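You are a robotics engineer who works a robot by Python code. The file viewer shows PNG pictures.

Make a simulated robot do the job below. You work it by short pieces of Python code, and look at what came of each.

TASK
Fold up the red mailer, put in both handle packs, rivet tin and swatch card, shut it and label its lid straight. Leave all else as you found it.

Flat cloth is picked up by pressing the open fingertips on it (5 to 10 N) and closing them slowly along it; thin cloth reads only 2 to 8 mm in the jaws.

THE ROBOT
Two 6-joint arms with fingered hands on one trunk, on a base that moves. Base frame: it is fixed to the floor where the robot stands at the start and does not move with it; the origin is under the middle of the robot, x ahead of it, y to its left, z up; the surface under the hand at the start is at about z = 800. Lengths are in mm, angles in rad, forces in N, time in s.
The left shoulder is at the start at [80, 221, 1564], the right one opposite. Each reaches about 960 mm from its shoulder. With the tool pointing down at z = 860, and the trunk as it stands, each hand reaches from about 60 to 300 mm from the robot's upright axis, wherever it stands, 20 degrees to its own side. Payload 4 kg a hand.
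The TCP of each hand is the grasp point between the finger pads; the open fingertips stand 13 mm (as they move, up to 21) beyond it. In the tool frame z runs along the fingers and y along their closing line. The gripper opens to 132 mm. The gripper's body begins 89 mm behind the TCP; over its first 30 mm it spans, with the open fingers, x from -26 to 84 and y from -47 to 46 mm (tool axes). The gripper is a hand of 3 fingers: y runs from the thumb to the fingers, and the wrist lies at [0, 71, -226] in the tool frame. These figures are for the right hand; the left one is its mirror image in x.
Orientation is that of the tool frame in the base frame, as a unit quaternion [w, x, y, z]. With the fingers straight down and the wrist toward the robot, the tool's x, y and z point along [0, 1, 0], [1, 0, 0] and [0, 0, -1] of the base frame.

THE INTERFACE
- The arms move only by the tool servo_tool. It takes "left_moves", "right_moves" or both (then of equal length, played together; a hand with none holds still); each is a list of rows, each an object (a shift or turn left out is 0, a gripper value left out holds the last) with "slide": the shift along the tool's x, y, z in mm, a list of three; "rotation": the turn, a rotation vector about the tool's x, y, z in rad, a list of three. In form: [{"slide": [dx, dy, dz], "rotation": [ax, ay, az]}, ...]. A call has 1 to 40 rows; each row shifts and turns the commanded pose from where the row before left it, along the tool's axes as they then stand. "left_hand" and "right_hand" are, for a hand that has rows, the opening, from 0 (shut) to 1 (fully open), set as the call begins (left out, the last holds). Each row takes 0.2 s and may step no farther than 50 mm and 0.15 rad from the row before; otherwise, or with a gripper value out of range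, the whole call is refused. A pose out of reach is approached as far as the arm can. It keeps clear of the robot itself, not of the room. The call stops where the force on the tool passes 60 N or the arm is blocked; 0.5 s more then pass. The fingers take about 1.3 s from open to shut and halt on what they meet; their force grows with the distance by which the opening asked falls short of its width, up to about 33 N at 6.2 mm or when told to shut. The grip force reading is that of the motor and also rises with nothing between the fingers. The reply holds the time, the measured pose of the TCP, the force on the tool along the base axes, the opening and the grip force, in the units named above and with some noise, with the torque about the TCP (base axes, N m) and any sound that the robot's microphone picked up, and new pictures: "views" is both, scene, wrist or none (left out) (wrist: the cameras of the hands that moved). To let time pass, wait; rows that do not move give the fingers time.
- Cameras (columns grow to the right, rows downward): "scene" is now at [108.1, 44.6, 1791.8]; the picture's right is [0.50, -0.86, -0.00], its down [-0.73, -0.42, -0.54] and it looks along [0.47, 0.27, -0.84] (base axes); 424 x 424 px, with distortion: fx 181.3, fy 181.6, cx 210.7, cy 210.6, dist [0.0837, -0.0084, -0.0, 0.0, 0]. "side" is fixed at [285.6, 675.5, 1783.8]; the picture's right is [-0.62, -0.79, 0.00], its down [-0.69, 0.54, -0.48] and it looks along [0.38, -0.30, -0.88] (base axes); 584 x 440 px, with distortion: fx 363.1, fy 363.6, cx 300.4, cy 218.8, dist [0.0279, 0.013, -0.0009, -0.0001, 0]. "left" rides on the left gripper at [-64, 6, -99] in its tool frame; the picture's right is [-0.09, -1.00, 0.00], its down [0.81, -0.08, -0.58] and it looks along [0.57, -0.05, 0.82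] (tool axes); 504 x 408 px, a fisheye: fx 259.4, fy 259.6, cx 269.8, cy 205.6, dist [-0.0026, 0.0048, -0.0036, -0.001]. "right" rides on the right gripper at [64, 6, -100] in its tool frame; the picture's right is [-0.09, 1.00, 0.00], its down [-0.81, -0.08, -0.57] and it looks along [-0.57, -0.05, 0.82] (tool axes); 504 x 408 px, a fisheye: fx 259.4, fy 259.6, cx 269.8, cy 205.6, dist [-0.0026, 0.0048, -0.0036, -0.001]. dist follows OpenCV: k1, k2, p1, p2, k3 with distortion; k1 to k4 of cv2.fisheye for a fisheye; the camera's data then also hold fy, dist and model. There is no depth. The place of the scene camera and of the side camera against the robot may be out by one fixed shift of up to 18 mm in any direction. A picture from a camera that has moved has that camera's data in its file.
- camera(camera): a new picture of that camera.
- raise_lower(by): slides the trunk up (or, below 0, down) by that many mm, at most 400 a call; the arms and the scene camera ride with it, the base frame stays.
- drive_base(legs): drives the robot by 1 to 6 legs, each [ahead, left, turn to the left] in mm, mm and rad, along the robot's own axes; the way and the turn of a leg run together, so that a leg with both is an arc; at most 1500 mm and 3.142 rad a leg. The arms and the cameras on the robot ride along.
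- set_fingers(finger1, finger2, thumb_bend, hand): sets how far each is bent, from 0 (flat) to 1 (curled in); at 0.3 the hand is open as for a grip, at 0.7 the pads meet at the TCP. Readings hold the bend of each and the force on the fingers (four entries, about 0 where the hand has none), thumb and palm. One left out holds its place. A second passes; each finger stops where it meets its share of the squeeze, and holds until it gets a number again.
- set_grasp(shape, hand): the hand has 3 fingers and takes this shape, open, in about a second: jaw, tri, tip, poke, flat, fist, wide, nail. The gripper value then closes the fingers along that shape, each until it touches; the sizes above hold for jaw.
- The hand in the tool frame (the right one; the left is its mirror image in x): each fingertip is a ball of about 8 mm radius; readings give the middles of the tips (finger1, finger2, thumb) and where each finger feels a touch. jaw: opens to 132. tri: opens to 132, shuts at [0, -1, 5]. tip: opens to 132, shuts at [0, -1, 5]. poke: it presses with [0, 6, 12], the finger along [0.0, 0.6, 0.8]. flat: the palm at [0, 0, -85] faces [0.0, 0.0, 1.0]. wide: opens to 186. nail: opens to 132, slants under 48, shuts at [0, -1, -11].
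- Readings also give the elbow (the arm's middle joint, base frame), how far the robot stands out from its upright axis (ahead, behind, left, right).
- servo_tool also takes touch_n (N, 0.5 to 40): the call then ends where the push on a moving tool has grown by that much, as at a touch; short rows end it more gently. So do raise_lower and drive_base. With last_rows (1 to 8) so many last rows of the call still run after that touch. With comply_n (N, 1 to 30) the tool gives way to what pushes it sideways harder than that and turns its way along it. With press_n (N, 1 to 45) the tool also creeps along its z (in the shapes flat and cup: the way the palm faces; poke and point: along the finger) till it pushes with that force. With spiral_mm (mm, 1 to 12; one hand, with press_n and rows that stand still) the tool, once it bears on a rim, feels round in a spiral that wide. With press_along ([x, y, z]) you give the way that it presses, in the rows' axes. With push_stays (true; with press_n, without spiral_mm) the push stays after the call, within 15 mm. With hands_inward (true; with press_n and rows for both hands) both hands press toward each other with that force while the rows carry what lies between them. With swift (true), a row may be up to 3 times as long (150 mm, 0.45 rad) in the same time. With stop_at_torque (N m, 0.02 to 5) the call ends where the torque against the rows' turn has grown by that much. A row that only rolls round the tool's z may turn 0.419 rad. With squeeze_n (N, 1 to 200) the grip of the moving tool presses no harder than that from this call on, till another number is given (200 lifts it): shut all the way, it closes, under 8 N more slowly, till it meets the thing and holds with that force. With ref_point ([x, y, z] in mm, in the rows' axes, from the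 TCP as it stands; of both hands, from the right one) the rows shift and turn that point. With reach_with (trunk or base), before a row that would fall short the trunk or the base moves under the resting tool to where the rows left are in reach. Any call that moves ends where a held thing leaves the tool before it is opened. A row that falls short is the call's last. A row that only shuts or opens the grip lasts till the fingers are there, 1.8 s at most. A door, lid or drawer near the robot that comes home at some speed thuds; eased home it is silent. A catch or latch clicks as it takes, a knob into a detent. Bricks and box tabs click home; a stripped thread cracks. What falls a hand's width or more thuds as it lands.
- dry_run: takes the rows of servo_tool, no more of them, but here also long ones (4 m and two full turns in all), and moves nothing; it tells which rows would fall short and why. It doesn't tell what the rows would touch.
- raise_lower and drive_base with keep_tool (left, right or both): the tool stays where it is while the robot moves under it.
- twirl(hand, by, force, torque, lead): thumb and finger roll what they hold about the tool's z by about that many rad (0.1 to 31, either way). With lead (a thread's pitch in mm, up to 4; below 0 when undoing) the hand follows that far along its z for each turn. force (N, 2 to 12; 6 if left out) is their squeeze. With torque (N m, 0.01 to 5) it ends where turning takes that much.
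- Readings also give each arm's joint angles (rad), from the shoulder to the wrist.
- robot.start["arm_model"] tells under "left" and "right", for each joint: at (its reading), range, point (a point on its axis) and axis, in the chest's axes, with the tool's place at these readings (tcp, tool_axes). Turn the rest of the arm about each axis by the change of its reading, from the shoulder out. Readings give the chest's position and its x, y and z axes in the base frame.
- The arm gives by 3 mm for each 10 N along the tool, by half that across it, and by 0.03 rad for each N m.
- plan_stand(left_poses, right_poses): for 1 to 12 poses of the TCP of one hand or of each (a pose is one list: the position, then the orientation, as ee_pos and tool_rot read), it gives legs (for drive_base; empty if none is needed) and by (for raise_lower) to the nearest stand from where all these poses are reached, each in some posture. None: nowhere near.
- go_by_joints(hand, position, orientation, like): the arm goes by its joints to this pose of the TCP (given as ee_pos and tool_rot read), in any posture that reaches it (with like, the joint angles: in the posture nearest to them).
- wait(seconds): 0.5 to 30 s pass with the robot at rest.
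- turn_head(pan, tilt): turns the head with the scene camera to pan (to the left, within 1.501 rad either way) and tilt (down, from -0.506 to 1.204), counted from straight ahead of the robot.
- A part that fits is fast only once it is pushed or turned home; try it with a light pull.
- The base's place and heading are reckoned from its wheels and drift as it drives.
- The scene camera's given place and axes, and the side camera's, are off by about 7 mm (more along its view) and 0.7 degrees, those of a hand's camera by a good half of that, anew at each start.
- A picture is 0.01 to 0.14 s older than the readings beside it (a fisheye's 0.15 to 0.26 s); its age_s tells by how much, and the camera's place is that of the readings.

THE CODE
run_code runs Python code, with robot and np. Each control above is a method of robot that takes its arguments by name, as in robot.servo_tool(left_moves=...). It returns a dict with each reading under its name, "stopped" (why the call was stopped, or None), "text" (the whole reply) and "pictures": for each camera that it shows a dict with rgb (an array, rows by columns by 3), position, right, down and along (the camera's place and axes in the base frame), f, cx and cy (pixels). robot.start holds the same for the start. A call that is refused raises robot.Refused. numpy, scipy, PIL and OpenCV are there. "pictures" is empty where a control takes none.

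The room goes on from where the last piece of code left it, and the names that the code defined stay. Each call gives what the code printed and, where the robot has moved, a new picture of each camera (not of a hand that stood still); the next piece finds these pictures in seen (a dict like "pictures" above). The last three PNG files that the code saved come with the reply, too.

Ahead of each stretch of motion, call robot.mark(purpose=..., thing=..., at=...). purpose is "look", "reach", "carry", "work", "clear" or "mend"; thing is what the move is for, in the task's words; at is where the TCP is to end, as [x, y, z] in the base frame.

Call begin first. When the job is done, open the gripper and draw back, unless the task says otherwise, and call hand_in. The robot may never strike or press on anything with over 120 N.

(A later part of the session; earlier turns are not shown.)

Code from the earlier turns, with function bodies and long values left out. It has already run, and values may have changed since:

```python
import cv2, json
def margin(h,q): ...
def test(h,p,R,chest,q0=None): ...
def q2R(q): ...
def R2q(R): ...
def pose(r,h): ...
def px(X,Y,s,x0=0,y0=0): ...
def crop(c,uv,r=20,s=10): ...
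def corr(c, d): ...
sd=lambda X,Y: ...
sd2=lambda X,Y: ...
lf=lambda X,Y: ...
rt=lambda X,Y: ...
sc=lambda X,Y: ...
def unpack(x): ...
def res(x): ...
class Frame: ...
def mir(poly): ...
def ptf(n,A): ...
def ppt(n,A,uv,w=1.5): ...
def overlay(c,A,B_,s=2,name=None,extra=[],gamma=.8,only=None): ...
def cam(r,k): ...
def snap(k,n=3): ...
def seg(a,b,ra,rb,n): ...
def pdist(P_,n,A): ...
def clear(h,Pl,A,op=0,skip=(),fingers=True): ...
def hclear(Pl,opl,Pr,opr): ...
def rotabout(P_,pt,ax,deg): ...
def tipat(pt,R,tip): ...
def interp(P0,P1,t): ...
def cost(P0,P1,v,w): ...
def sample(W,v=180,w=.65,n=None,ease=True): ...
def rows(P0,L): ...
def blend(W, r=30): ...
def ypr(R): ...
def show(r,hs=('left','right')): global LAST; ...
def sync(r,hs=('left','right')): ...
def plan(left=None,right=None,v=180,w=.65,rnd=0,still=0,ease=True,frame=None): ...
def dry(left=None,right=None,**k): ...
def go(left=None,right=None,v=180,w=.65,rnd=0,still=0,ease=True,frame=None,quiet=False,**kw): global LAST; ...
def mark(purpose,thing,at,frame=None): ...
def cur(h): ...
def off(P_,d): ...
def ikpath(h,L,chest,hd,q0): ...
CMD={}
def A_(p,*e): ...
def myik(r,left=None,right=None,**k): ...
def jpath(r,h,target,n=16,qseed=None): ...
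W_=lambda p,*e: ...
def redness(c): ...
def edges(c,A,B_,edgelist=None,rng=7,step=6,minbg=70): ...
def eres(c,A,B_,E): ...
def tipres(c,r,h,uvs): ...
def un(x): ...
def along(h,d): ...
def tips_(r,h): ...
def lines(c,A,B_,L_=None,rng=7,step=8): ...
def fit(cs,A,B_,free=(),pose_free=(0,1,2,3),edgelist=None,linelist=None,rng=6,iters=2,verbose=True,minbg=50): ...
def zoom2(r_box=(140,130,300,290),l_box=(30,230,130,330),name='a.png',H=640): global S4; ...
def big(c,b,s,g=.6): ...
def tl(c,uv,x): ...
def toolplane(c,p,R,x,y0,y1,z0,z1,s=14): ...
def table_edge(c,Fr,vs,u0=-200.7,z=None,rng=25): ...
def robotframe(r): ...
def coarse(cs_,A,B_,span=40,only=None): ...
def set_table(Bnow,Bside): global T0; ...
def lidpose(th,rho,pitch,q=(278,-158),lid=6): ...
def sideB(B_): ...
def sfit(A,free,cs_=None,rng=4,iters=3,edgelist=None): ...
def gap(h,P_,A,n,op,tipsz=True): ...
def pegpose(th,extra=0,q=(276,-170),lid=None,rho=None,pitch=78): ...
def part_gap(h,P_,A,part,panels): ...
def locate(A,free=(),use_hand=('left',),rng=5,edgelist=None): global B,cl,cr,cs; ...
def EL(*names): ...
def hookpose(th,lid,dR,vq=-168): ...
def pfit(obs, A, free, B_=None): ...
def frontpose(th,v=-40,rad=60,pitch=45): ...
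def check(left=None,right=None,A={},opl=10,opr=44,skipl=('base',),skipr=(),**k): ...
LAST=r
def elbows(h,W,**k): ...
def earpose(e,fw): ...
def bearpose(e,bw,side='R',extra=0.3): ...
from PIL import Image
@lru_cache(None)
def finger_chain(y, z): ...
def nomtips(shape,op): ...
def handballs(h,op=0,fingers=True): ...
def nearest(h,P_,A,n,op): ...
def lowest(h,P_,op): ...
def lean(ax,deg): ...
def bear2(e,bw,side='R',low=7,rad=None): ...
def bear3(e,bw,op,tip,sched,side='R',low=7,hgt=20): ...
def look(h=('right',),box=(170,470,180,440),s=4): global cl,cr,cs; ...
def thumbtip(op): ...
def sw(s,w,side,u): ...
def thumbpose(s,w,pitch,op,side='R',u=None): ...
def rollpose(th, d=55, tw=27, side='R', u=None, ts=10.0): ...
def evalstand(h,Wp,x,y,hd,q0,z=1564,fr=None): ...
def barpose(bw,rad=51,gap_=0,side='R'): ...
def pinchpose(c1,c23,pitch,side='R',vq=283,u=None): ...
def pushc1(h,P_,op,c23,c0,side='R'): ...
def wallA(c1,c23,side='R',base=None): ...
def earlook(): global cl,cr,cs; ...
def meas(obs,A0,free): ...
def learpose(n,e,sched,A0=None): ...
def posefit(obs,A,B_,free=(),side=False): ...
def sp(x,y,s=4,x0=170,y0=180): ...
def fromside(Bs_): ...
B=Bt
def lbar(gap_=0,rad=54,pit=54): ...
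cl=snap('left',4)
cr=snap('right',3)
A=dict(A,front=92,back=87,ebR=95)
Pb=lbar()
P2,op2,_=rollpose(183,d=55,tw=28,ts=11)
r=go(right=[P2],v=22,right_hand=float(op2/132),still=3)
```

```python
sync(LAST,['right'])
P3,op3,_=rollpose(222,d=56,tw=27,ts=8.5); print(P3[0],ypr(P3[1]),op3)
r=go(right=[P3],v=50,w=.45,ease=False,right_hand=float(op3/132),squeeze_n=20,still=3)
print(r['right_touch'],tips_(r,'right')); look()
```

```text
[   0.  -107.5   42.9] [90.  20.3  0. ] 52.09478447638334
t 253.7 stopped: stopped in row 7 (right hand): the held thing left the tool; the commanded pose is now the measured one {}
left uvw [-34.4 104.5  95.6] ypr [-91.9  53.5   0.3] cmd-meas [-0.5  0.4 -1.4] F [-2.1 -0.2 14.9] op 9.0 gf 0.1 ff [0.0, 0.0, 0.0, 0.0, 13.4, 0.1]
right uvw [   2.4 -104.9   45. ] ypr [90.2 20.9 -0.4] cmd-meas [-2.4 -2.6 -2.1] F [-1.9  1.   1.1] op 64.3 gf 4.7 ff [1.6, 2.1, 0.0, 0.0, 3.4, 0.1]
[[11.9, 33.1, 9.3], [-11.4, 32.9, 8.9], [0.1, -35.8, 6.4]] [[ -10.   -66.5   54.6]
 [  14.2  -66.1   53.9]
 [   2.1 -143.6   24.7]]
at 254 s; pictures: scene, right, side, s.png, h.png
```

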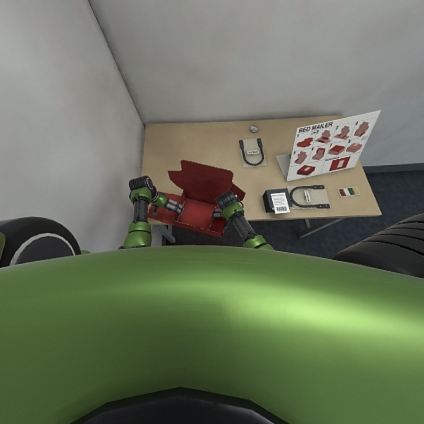

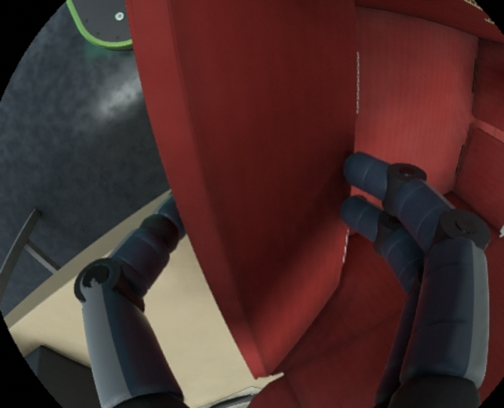

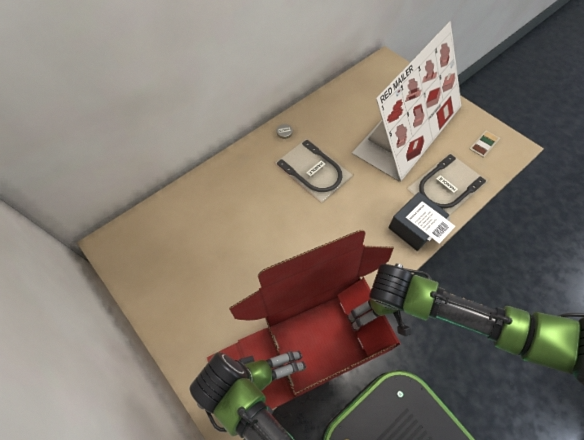

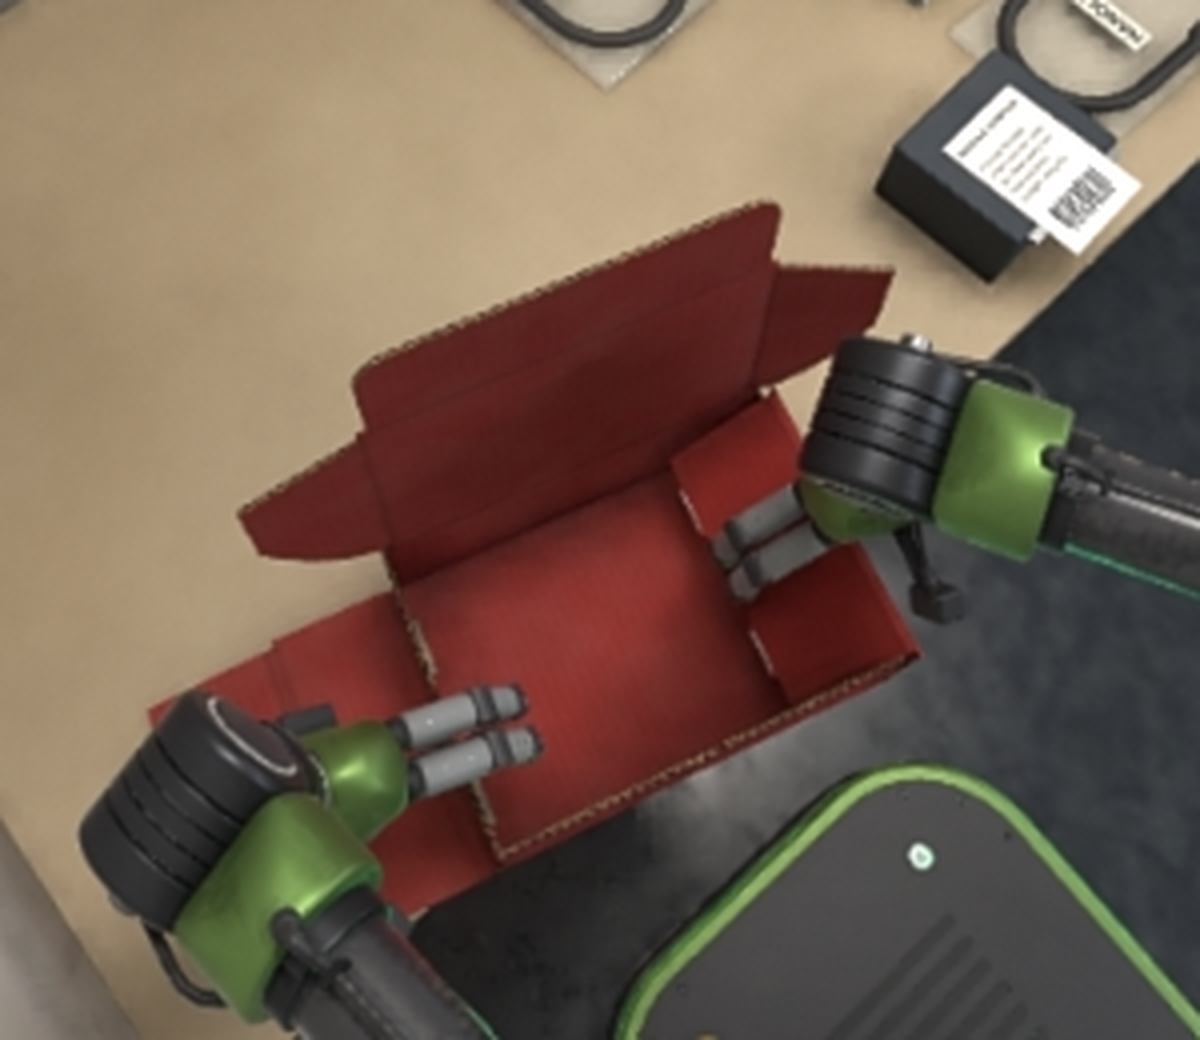

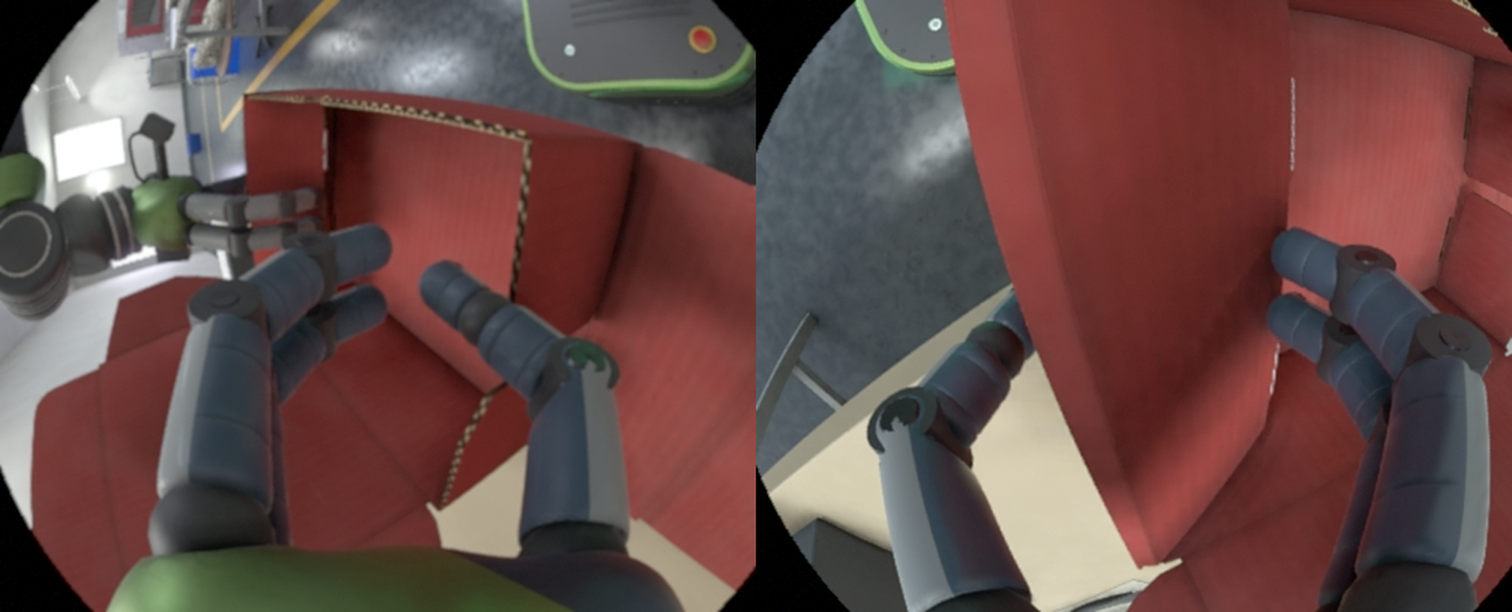

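```python
P4,op4,_=rollpose(250,d=54,tw=28,ts=9); print(P4[0],ypr(P4[1]),op4)
r=go(right=[P4],v=25,w=.3,ease=False,right_hand=float(op4/132),squeeze_n=20,still=3)
print(r['right_touch'],tips_(r,'right')); look()
```

```text
[   0.  -117.1   34.9] [90.   7.2  0. ] 28.223724578586065
t 255.2 stopped: stopped in row 5 (right hand): the held thing left the tool; the commanded pose is now the measured one {}
left uvw [-34.3 104.8  95.5] ypr [-91.9  53.5   0.4] cmd-meas [-0.5  0.1 -1.3] F [-2.1 -0.  15. ] op 9.0 gf 0.2 ff [0.0, 0.0, 0.1, 0.1, 15.5, 0.0]
right uvw [   0.7 -113.    37.6] ypr [90.1 11.9 -0.4] cmd-meas [-0.7 -4.1 -2.8] F [0.1 3.3 1.6] op 51.0 gf 4.7 ff [1.2, 1.2, 0.1, 0.0, 0.0, 0.1]
[[12.8, 26.5, 8.0], [-12.2, 28.0, 8.6], None] [[ -11.3  -81.3   39. ]
 [  12.3  -79.5   39.6]
 [   1.1 -146.8   26.9]]
at 256 s; pictures: scene, right, side, s.png, h.png
```

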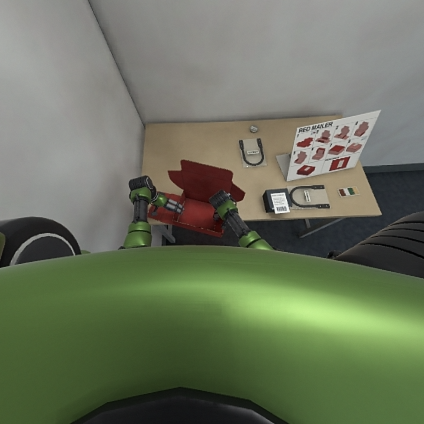

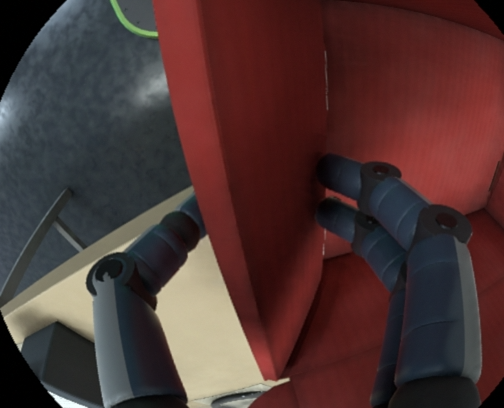

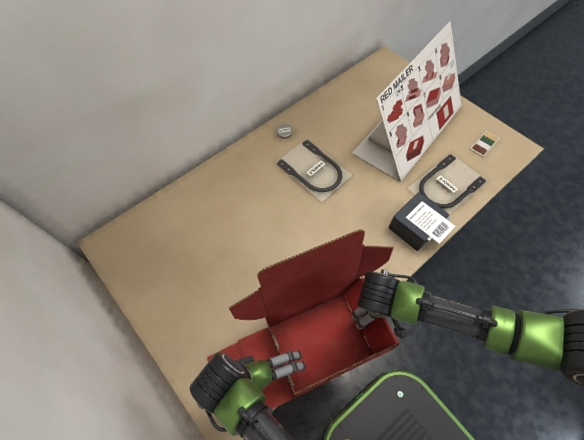

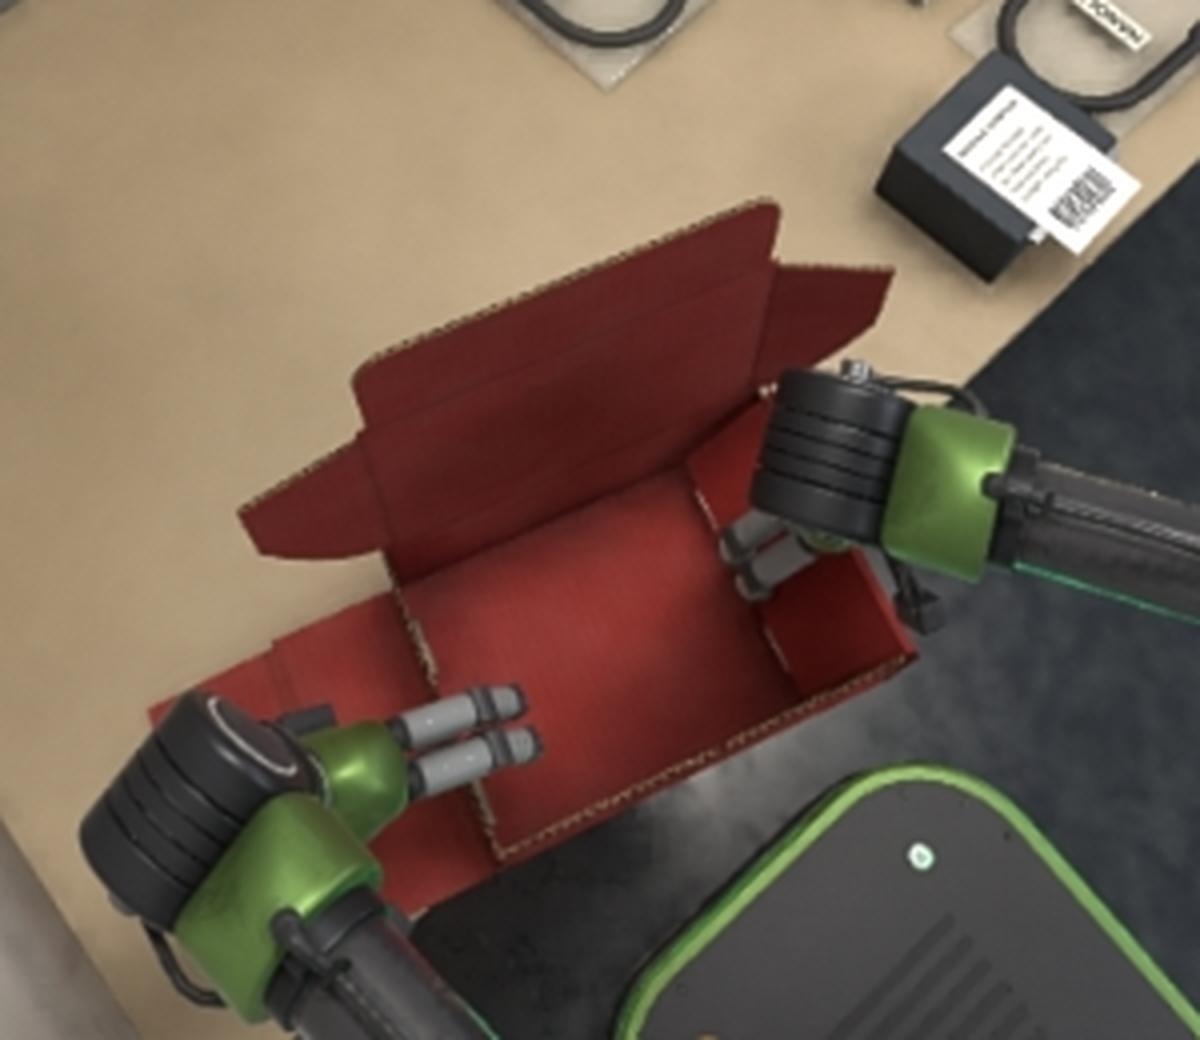

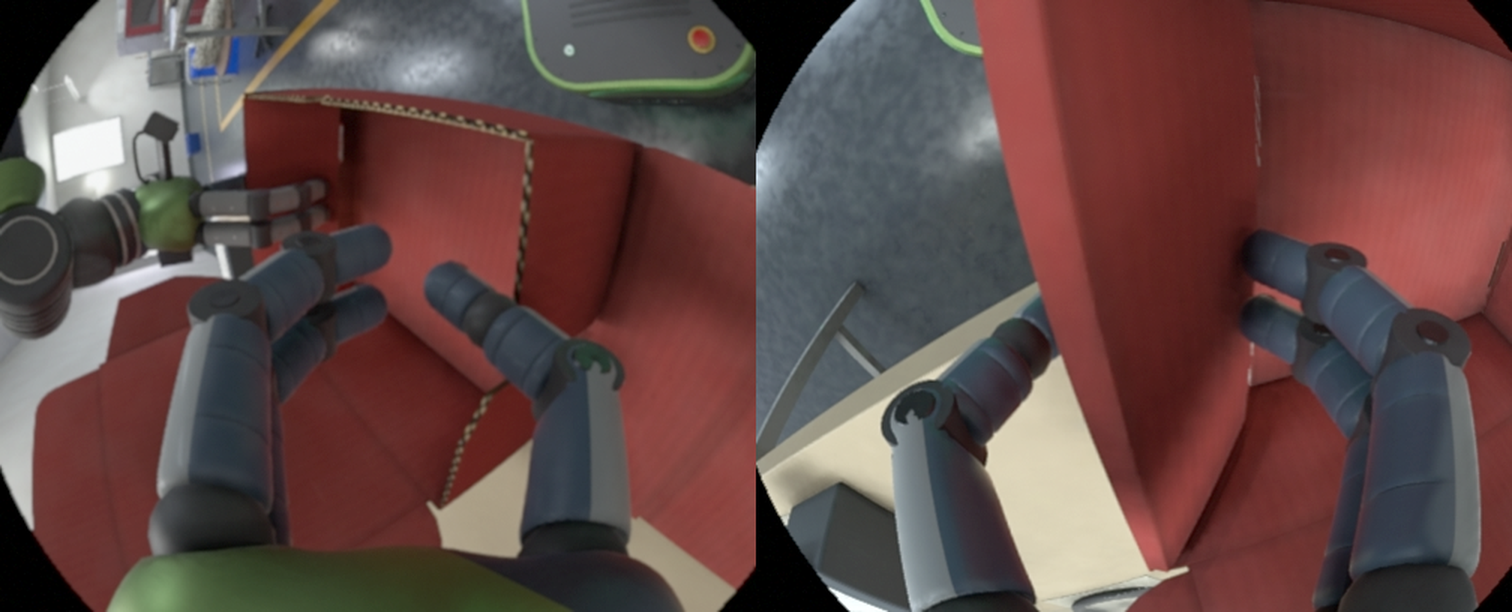

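```python
P5=A_((0,-126.5,33),90,1,0)
def snd(r): 
    import re
    return [l for l in r['text'].split('\n') if any(k in l.lower() for k in ('sound','click','heard','microphone'))]
r=go(right=[P5],v=25,w=.3,ease=False,right_hand=0.0,squeeze_n=20,still=4)
print(snd(r),r['right_touch'],tips_(r,'right'),cur('right')[0]); look()
```

```text
t 259.4 stopped: None {}
left uvw [-33.5 107.5  94.9] ypr [-92.5  53.4   0.9] cmd-meas [-1.3 -2.6 -0.7] F [ 1.7  0.1 14.7] op 10.1 gf 0.1 ff [0.0, 0.1, 0.0, 0.0, 15.0, 0.0]
right uvw [   0.2 -122.9   33.9] ypr [90.1  1.5 -0.1] cmd-meas [-0.2 -3.6 -0.9] F [-0.8  6.6 -0.3] op 14.7 gf 20.0 ff [7.9, 9.0, 0.0, 0.0, 10.9, 0.1]
[] [[12.3, 4.0, 2.8], [-12.3, 4.2, 5.1], [0.6, -7.5, 1.3]] [[ -11.5 -112.8   31.4]
 [  11.8 -113.2   30.2]
 [   0.2 -136.4   32.2]] [  -0.  -126.5   33. ]
at 259 s; pictures: scene, right, side, s.png, h.png
```

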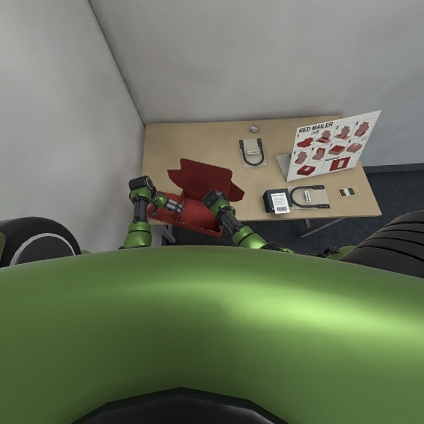

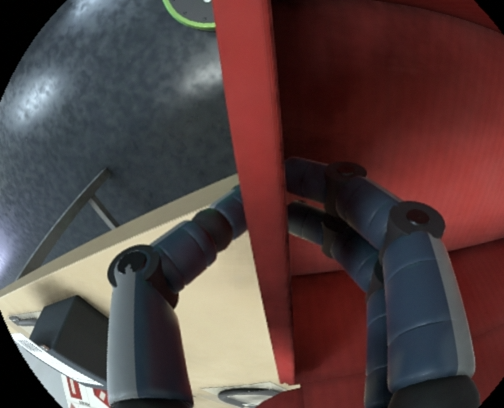

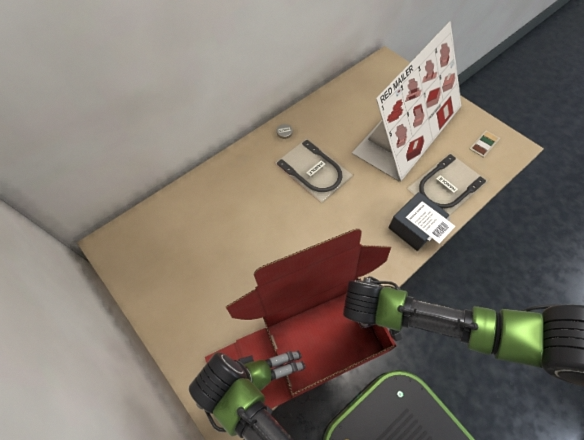

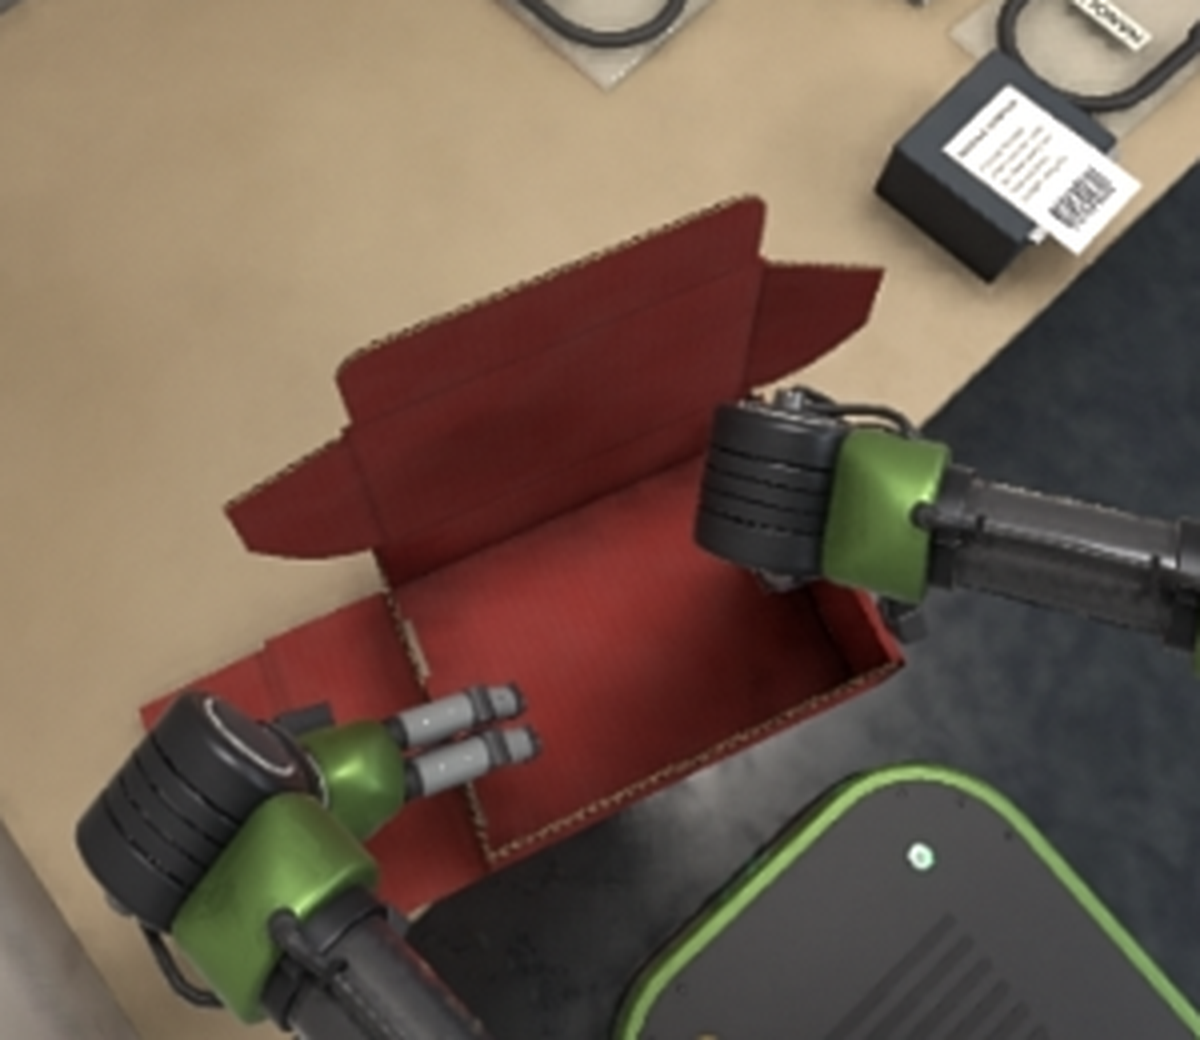

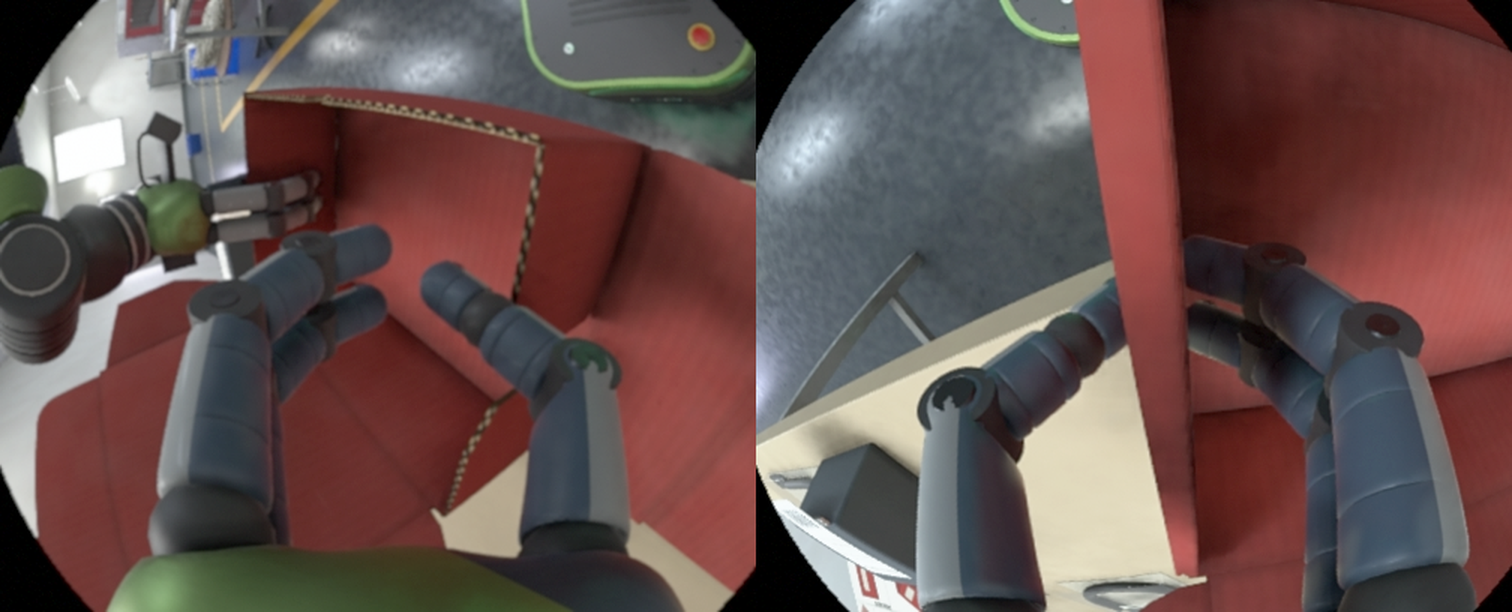

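```python
print(r['text']); print([k for k in r.keys()])
cl=snap('left',10)
a=(255*np.clip(cv2.resize(cl['rgb'][45:190,150:260],None,fx=8,fy=8,interpolation=cv2.INTER_CUBIC)/160.,0,1)**.6).astype(np.uint8)
cs=snap('side',8)
b=(255*np.clip(cv2.resize(cs['rgb'][290:362,345:410],None,fx=16,fy=16,interpolation=cv2.INTER_CUBIC)/160.,0,1)**.6).astype(np.uint8)
Image.fromarray(np.hstack([a[:1152],b[:1152]])).save('l.png')
```

```text
time_s: 259.4
left_ee_pos: [375.6, 607.5, 897.2]
left_tool_rot: [0.445, 0.883, -0.135, -0.063]
left_ft_force: [1.7, -0.4, 14.7]
left_mean force: [1.41, -0.61, 14.31]
left_still pressing with: 15
left_torque: [0.37, -0.15, -0.04]
left_grip_width: 10.1
left_grip_force: 0.1
left_shape: jaw
left_bend: [0.67, 0.67, 0.67]
left_finger forces: [0.0, 0.1, 0.0, 0.0, 15.0, 0.0]
left_fingertips: [[-12.6, 13.3, 6.9], [11.7, 12.9, 4.9], [0.1, -14.0, 4.7]]
left_touch: [-, -, [-0.8, -32.2, -8.5]]
left_joint angles: [0.175, 0.028, 0.0, 1.354, 0.213, -1.485, -2.075]
left_elbow: [92.0, 682.7, 1190.7]
right_ee_pos: [347.4, 376.3, 836.2]
right_tool_rot: [0.003, 0.132, 0.991, 0.013]
right_ft_force: [1.0, 6.6, -0.3]
right_mean force: [0.56, 5.57, -0.02]
right_torque: [0.1, -0.04, 0.01]
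right_grip_width: 14.7
right_grip_force: 20.0
right_shape: jaw
right_bend: [0.7, 0.7, 0.65]
right_finger forces: [7.9, 9.0, 0.0, 0.0, 10.9, 0.1]
right_fingertips: [[11.7, 10.1, 2.8], [-11.6, 9.6, 4.0], [0.0, -13.5, 1.4]]
right_touch: [[12.3, 4.0, 2.8], [-12.3, 4.2, 5.1], [0.6, -7.5, 1.3]]
right_joint angles: [-0.571, 0.061, 0.0, 1.237, -0.443, -1.805, -0.726]
right_elbow: [94.6, 266.5, 1190.6]
right joints allow a turn about the tool's z of: [3.84, -2.094]
trunk travel left (down, up): [-817.0, 23.0]
robot x, y, heading: [-36.3, 454.4, -0.001]
stands out: [501.0, 290.0, 340.0, 319.0]
chest position: [-35.8, 452.9, 1564.5]
chest axes: [[1.0, 0.0003, -0.0011], [-0.0003, 1.0, -0.0007], [0.0011, 0.0007, 1.0]]
head pan, tilt: [0.0, 1.201]
['stopped', 'text', 'time_s', 'left_ee_pos', 'left_tool_rot', 'left_ft_force', 'left_mean force', 'left_still pressing with', 'left_torque', 'left_grip_width', 'left_grip_force', 'left_shape', 'left_bend', 'left_finger forces', 'left_fingertips', 'left_touch', 'left_joint angles', 'left_elbow', 'right_ee_pos', 'right_tool_rot', 'right_ft_force', 'right_mean force', 'right_torque', 'right_grip_width', 'right_grip_force', 'right_shape', 'right_bend', 'right_finger forces', 'right_fingertips', 'right_touch', 'right_joint angles', 'right_elbow', "right joints allow a turn about the tool's z of", 'trunk travel left (down, up)', 'robot x, y, heading', 'stands out', 'chest position', 'chest axes', 'head pan, tilt', 'pictures']
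at 259 s; pictures: l.png
```

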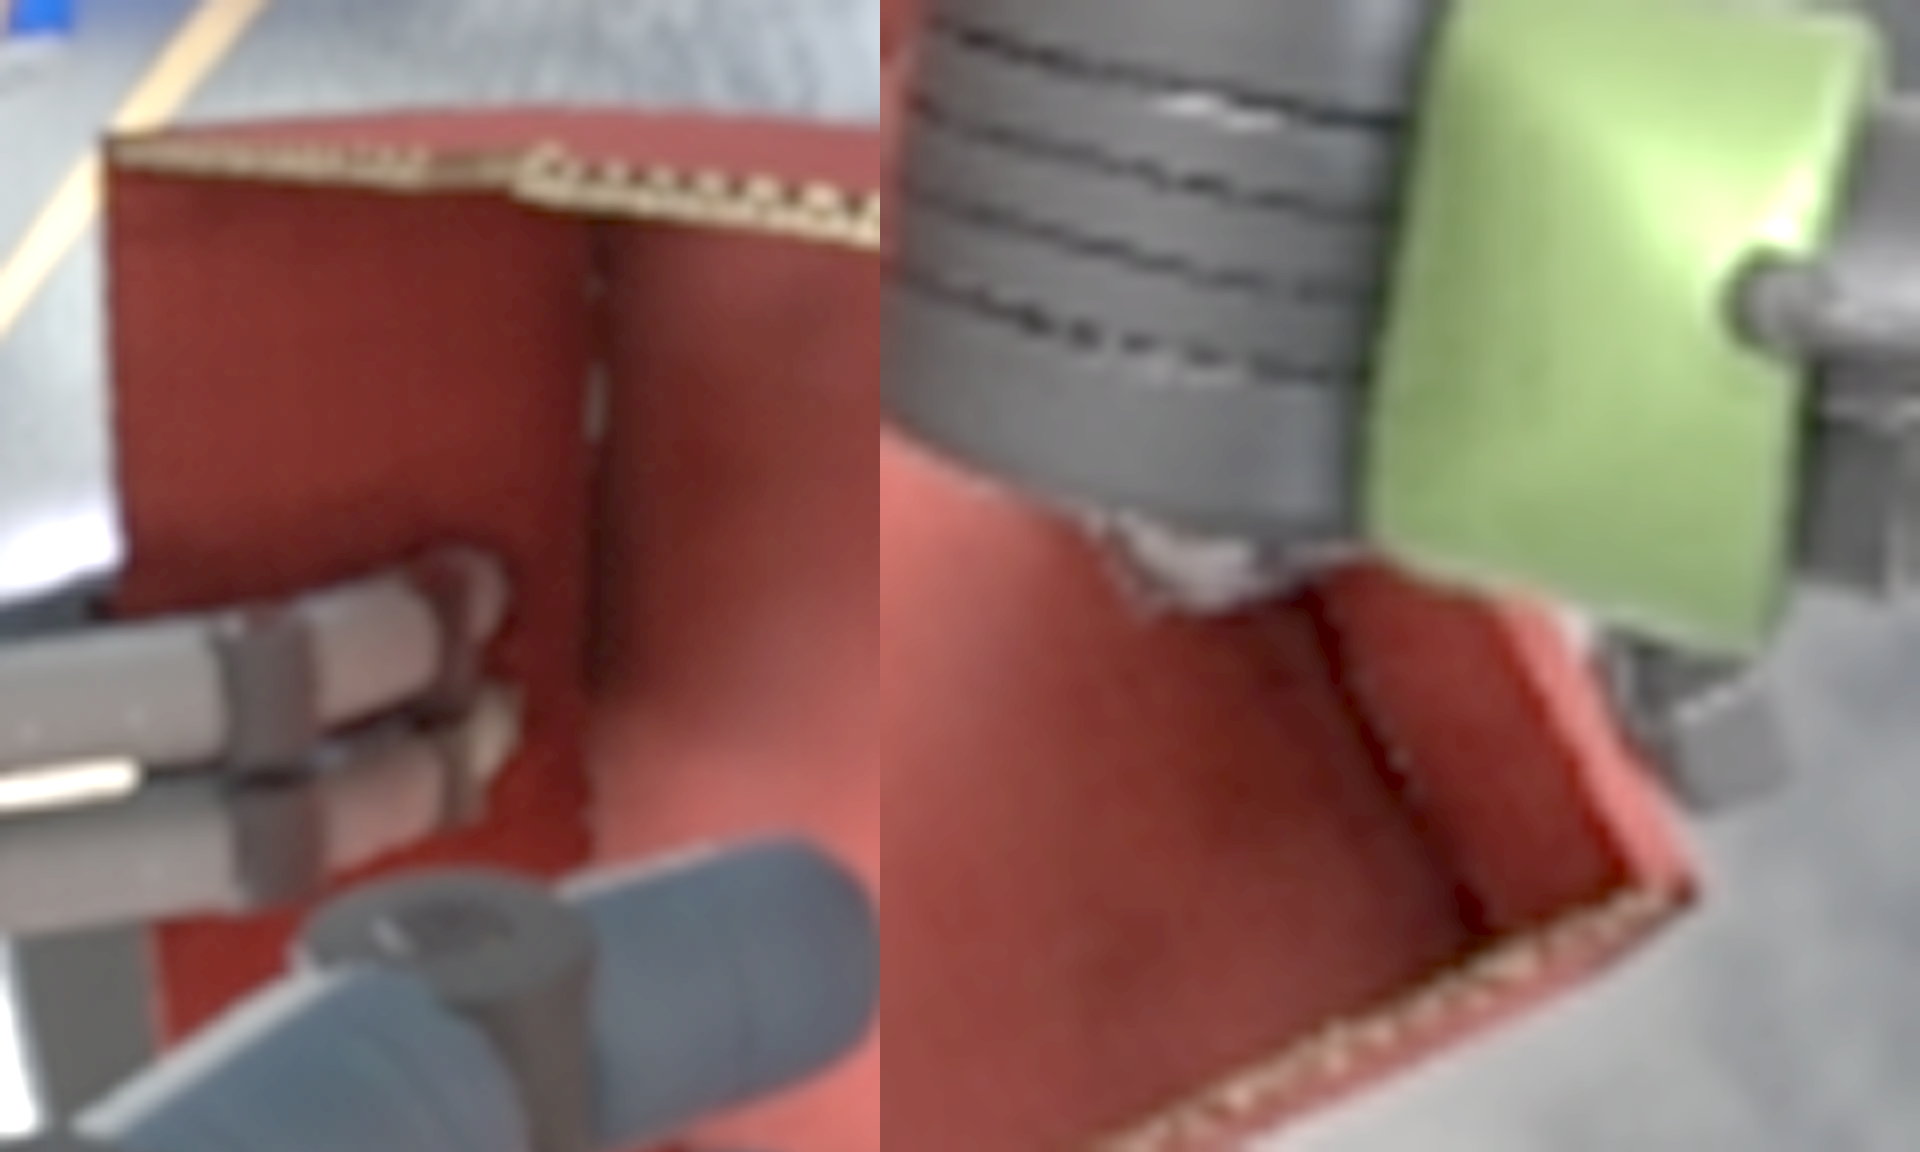

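```python
def snd(r): return {k:v for k,v in r.items() if k not in KEYS0}
KEYS0=set(r.keys())
P0=cur('right')
mark('work','red mailer: press the right tabs into their slots',off(P0,(0,2,-4))[0])
r=go(right=[off(P0,(0,2.5,0))],v=20,squeeze_n=30,press_n=16,press_along=along('right',(0,0,-1)),still=7)
print(snd(r),r['right_touch'],tips_(r,'right'))
def tablook():
    global cl,cr,cs
    cl=snap('left',8); cr=snap('right',2); cs=snap('side',3)
    a=(255*np.clip(cv2.resize(cl['rgb'][45:190,150:260],None,fx=6,fy=6,interpolation=cv2.INTER_CUBIC)/160.,0,1)**.6).astype(np.uint8)
    b=(255*(cv2.resize(cr['rgb'],None,fx=2.14,fy=2.14,interpolation=cv2.INTER_CUBIC)/255.)**.7).astype(np.uint8)
    Image.fromarray(np.hstack([a[:870],b[:870]])).save('l.png')
tablook()
```

```text
t 261.4 stopped: None {}
left uvw [-33.3 106.3  95.6] ypr [-92.7  53.4   0.9] cmd-meas [-1.6 -1.5 -1.4] F [ 0.9 -0.8 15.7] op 9.7 gf 0.1 ff [0.0, 0.0, 0.0, 0.0, 15.7, 0.0]
right uvw [  -0.4 -123.5   29.4] ypr [90.1  1.   0.1] cmd-meas [ 0.4 -0.5  3.6] F [-0.8 -2.1 15.3] op 14.2 gf 30.4 ff [13.1, 13.6, 0.1, 0.0, 28.6, 0.0]
{} [[12.2, 3.1, 2.8], [-11.7, 2.8, 2.5], [-0.5, -7.0, 0.6]] [[ -12.3 -115.    27. ]
 [  10.8 -115.5   26.4]
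 [  -0.7 -134.5   27.9]]
at 261 s; pictures: scene, right, side, l.png
```

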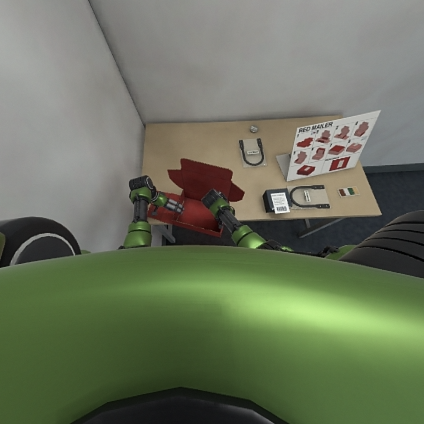

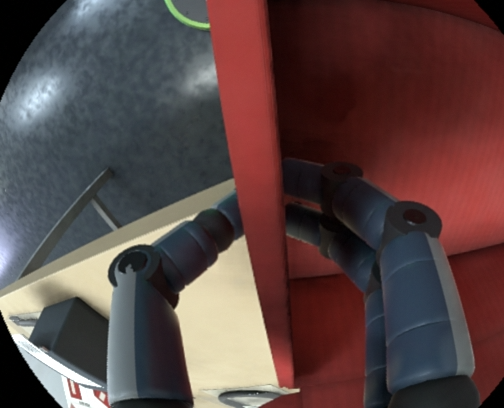

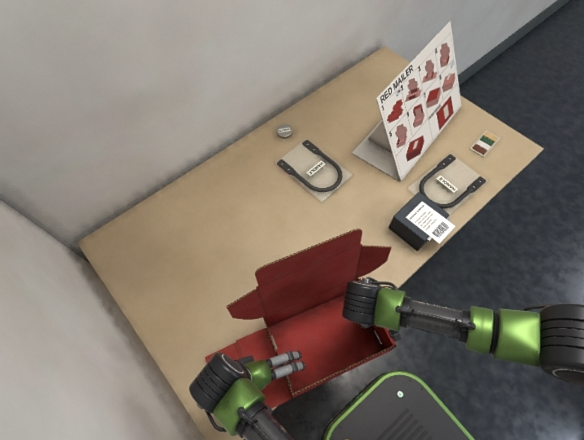

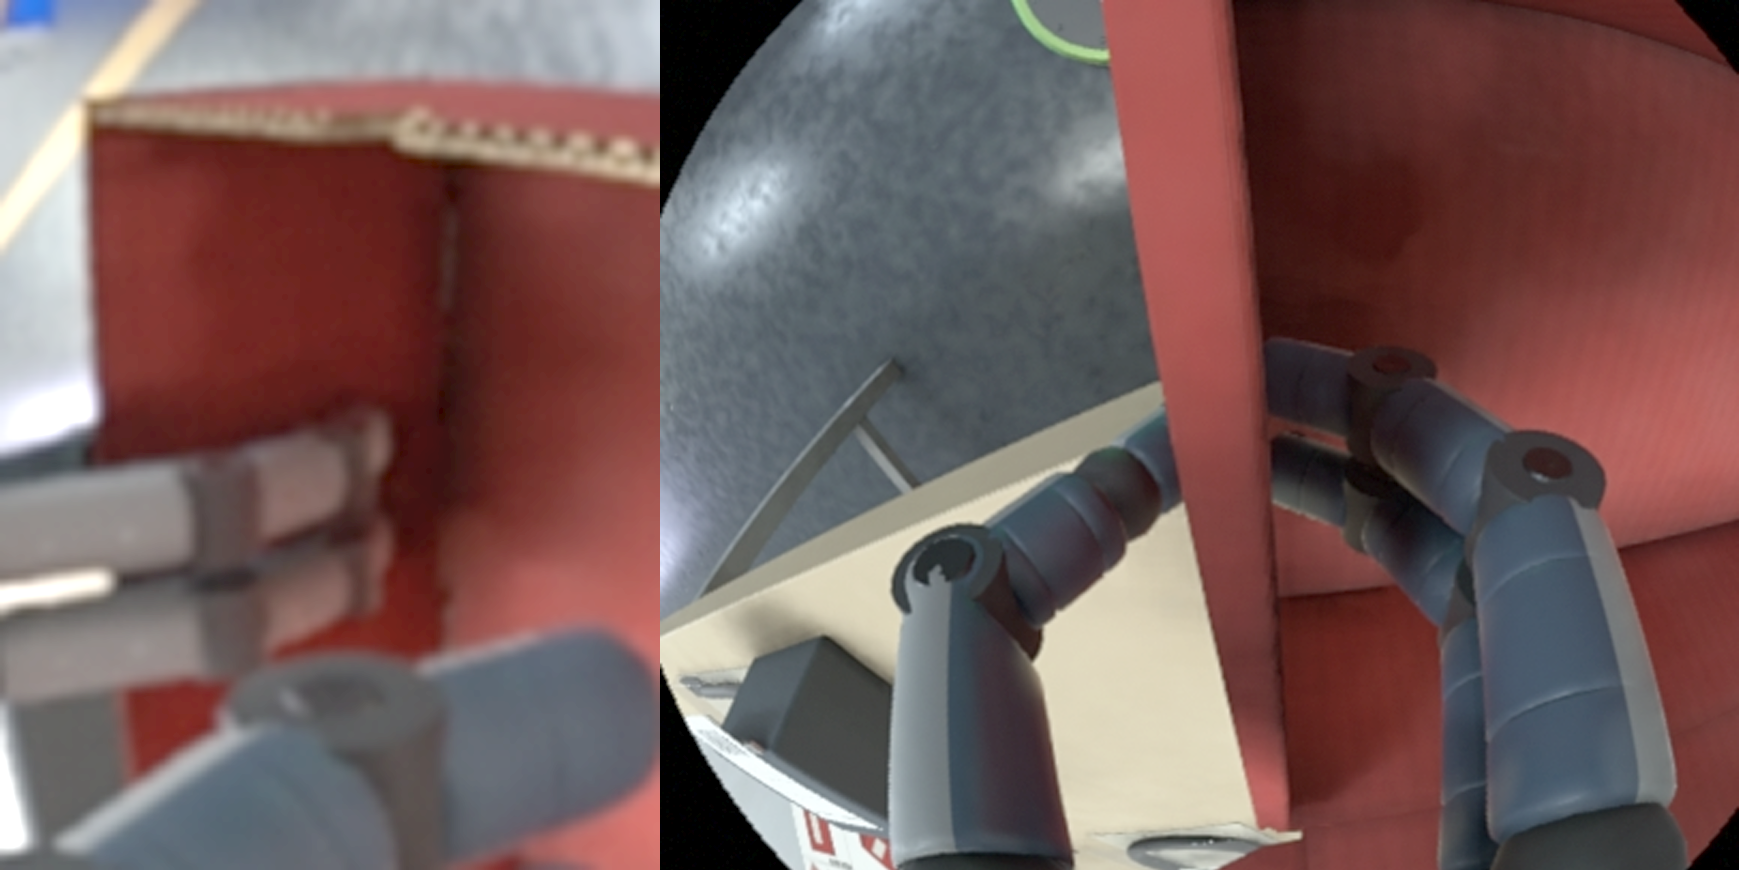

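```python
print([l for l in r['text'].split('\n') if l.split(':')[0] not in KEYS0])
P0=cur('right'); Pm=B.inv(pose(r,'right'))
ctr=P0[0]+P0[1]@np.array([0,-1.5,2.5])
P1=rotabout(P0,ctr,(-1,0,0),7); print(ypr(P1[1]))
r=go(right=[P1],v=20,w=.1,squeeze_n=200,press_n=32,press_along=along('right',(0,0,-1)),still=5)
print(snd(r),[l for l in r['text'].split('\n') if l.split(':')[0] not in KEYS0],r['right_touch'],tips_(r,'right'),r['right_torque']); tablook()
```

```text
[]
[90. -6.  0.]
t 264.1 stopped: None {}
left uvw [-33.6 106.3  95.5] ypr [-92.9  53.5   1.1] cmd-meas [-1.3 -1.4 -1.3] F [ 2.5 -0.  15.2] op 9.9 gf 0.0 ff [0.0, 0.0, 0.0, 0.0, 14.5, 0.0]
right uvw [  -0.6 -121.7   27.8] ypr [89.7 -5.8 -0.2] cmd-meas [ 0.6 -2.   5. ] F [-4.1 -2.1 32.2] op 16.3 gf 33.3 ff [17.5, 16.5, 0.0, 0.0, 36.1, 0.0]
{} [] [[11.2, 1.5, 2.3], [-12.0, 0.9, 1.5], [0.1, -7.7, -0.3]] [[ -12.5 -115.2   25.3]
 [  11.5 -115.4   25.3]
 [  -0.8 -136.2   28.1]] [-0.02, 0.06, -0.01]
at 264 s; pictures: scene, right, side, l.png
```

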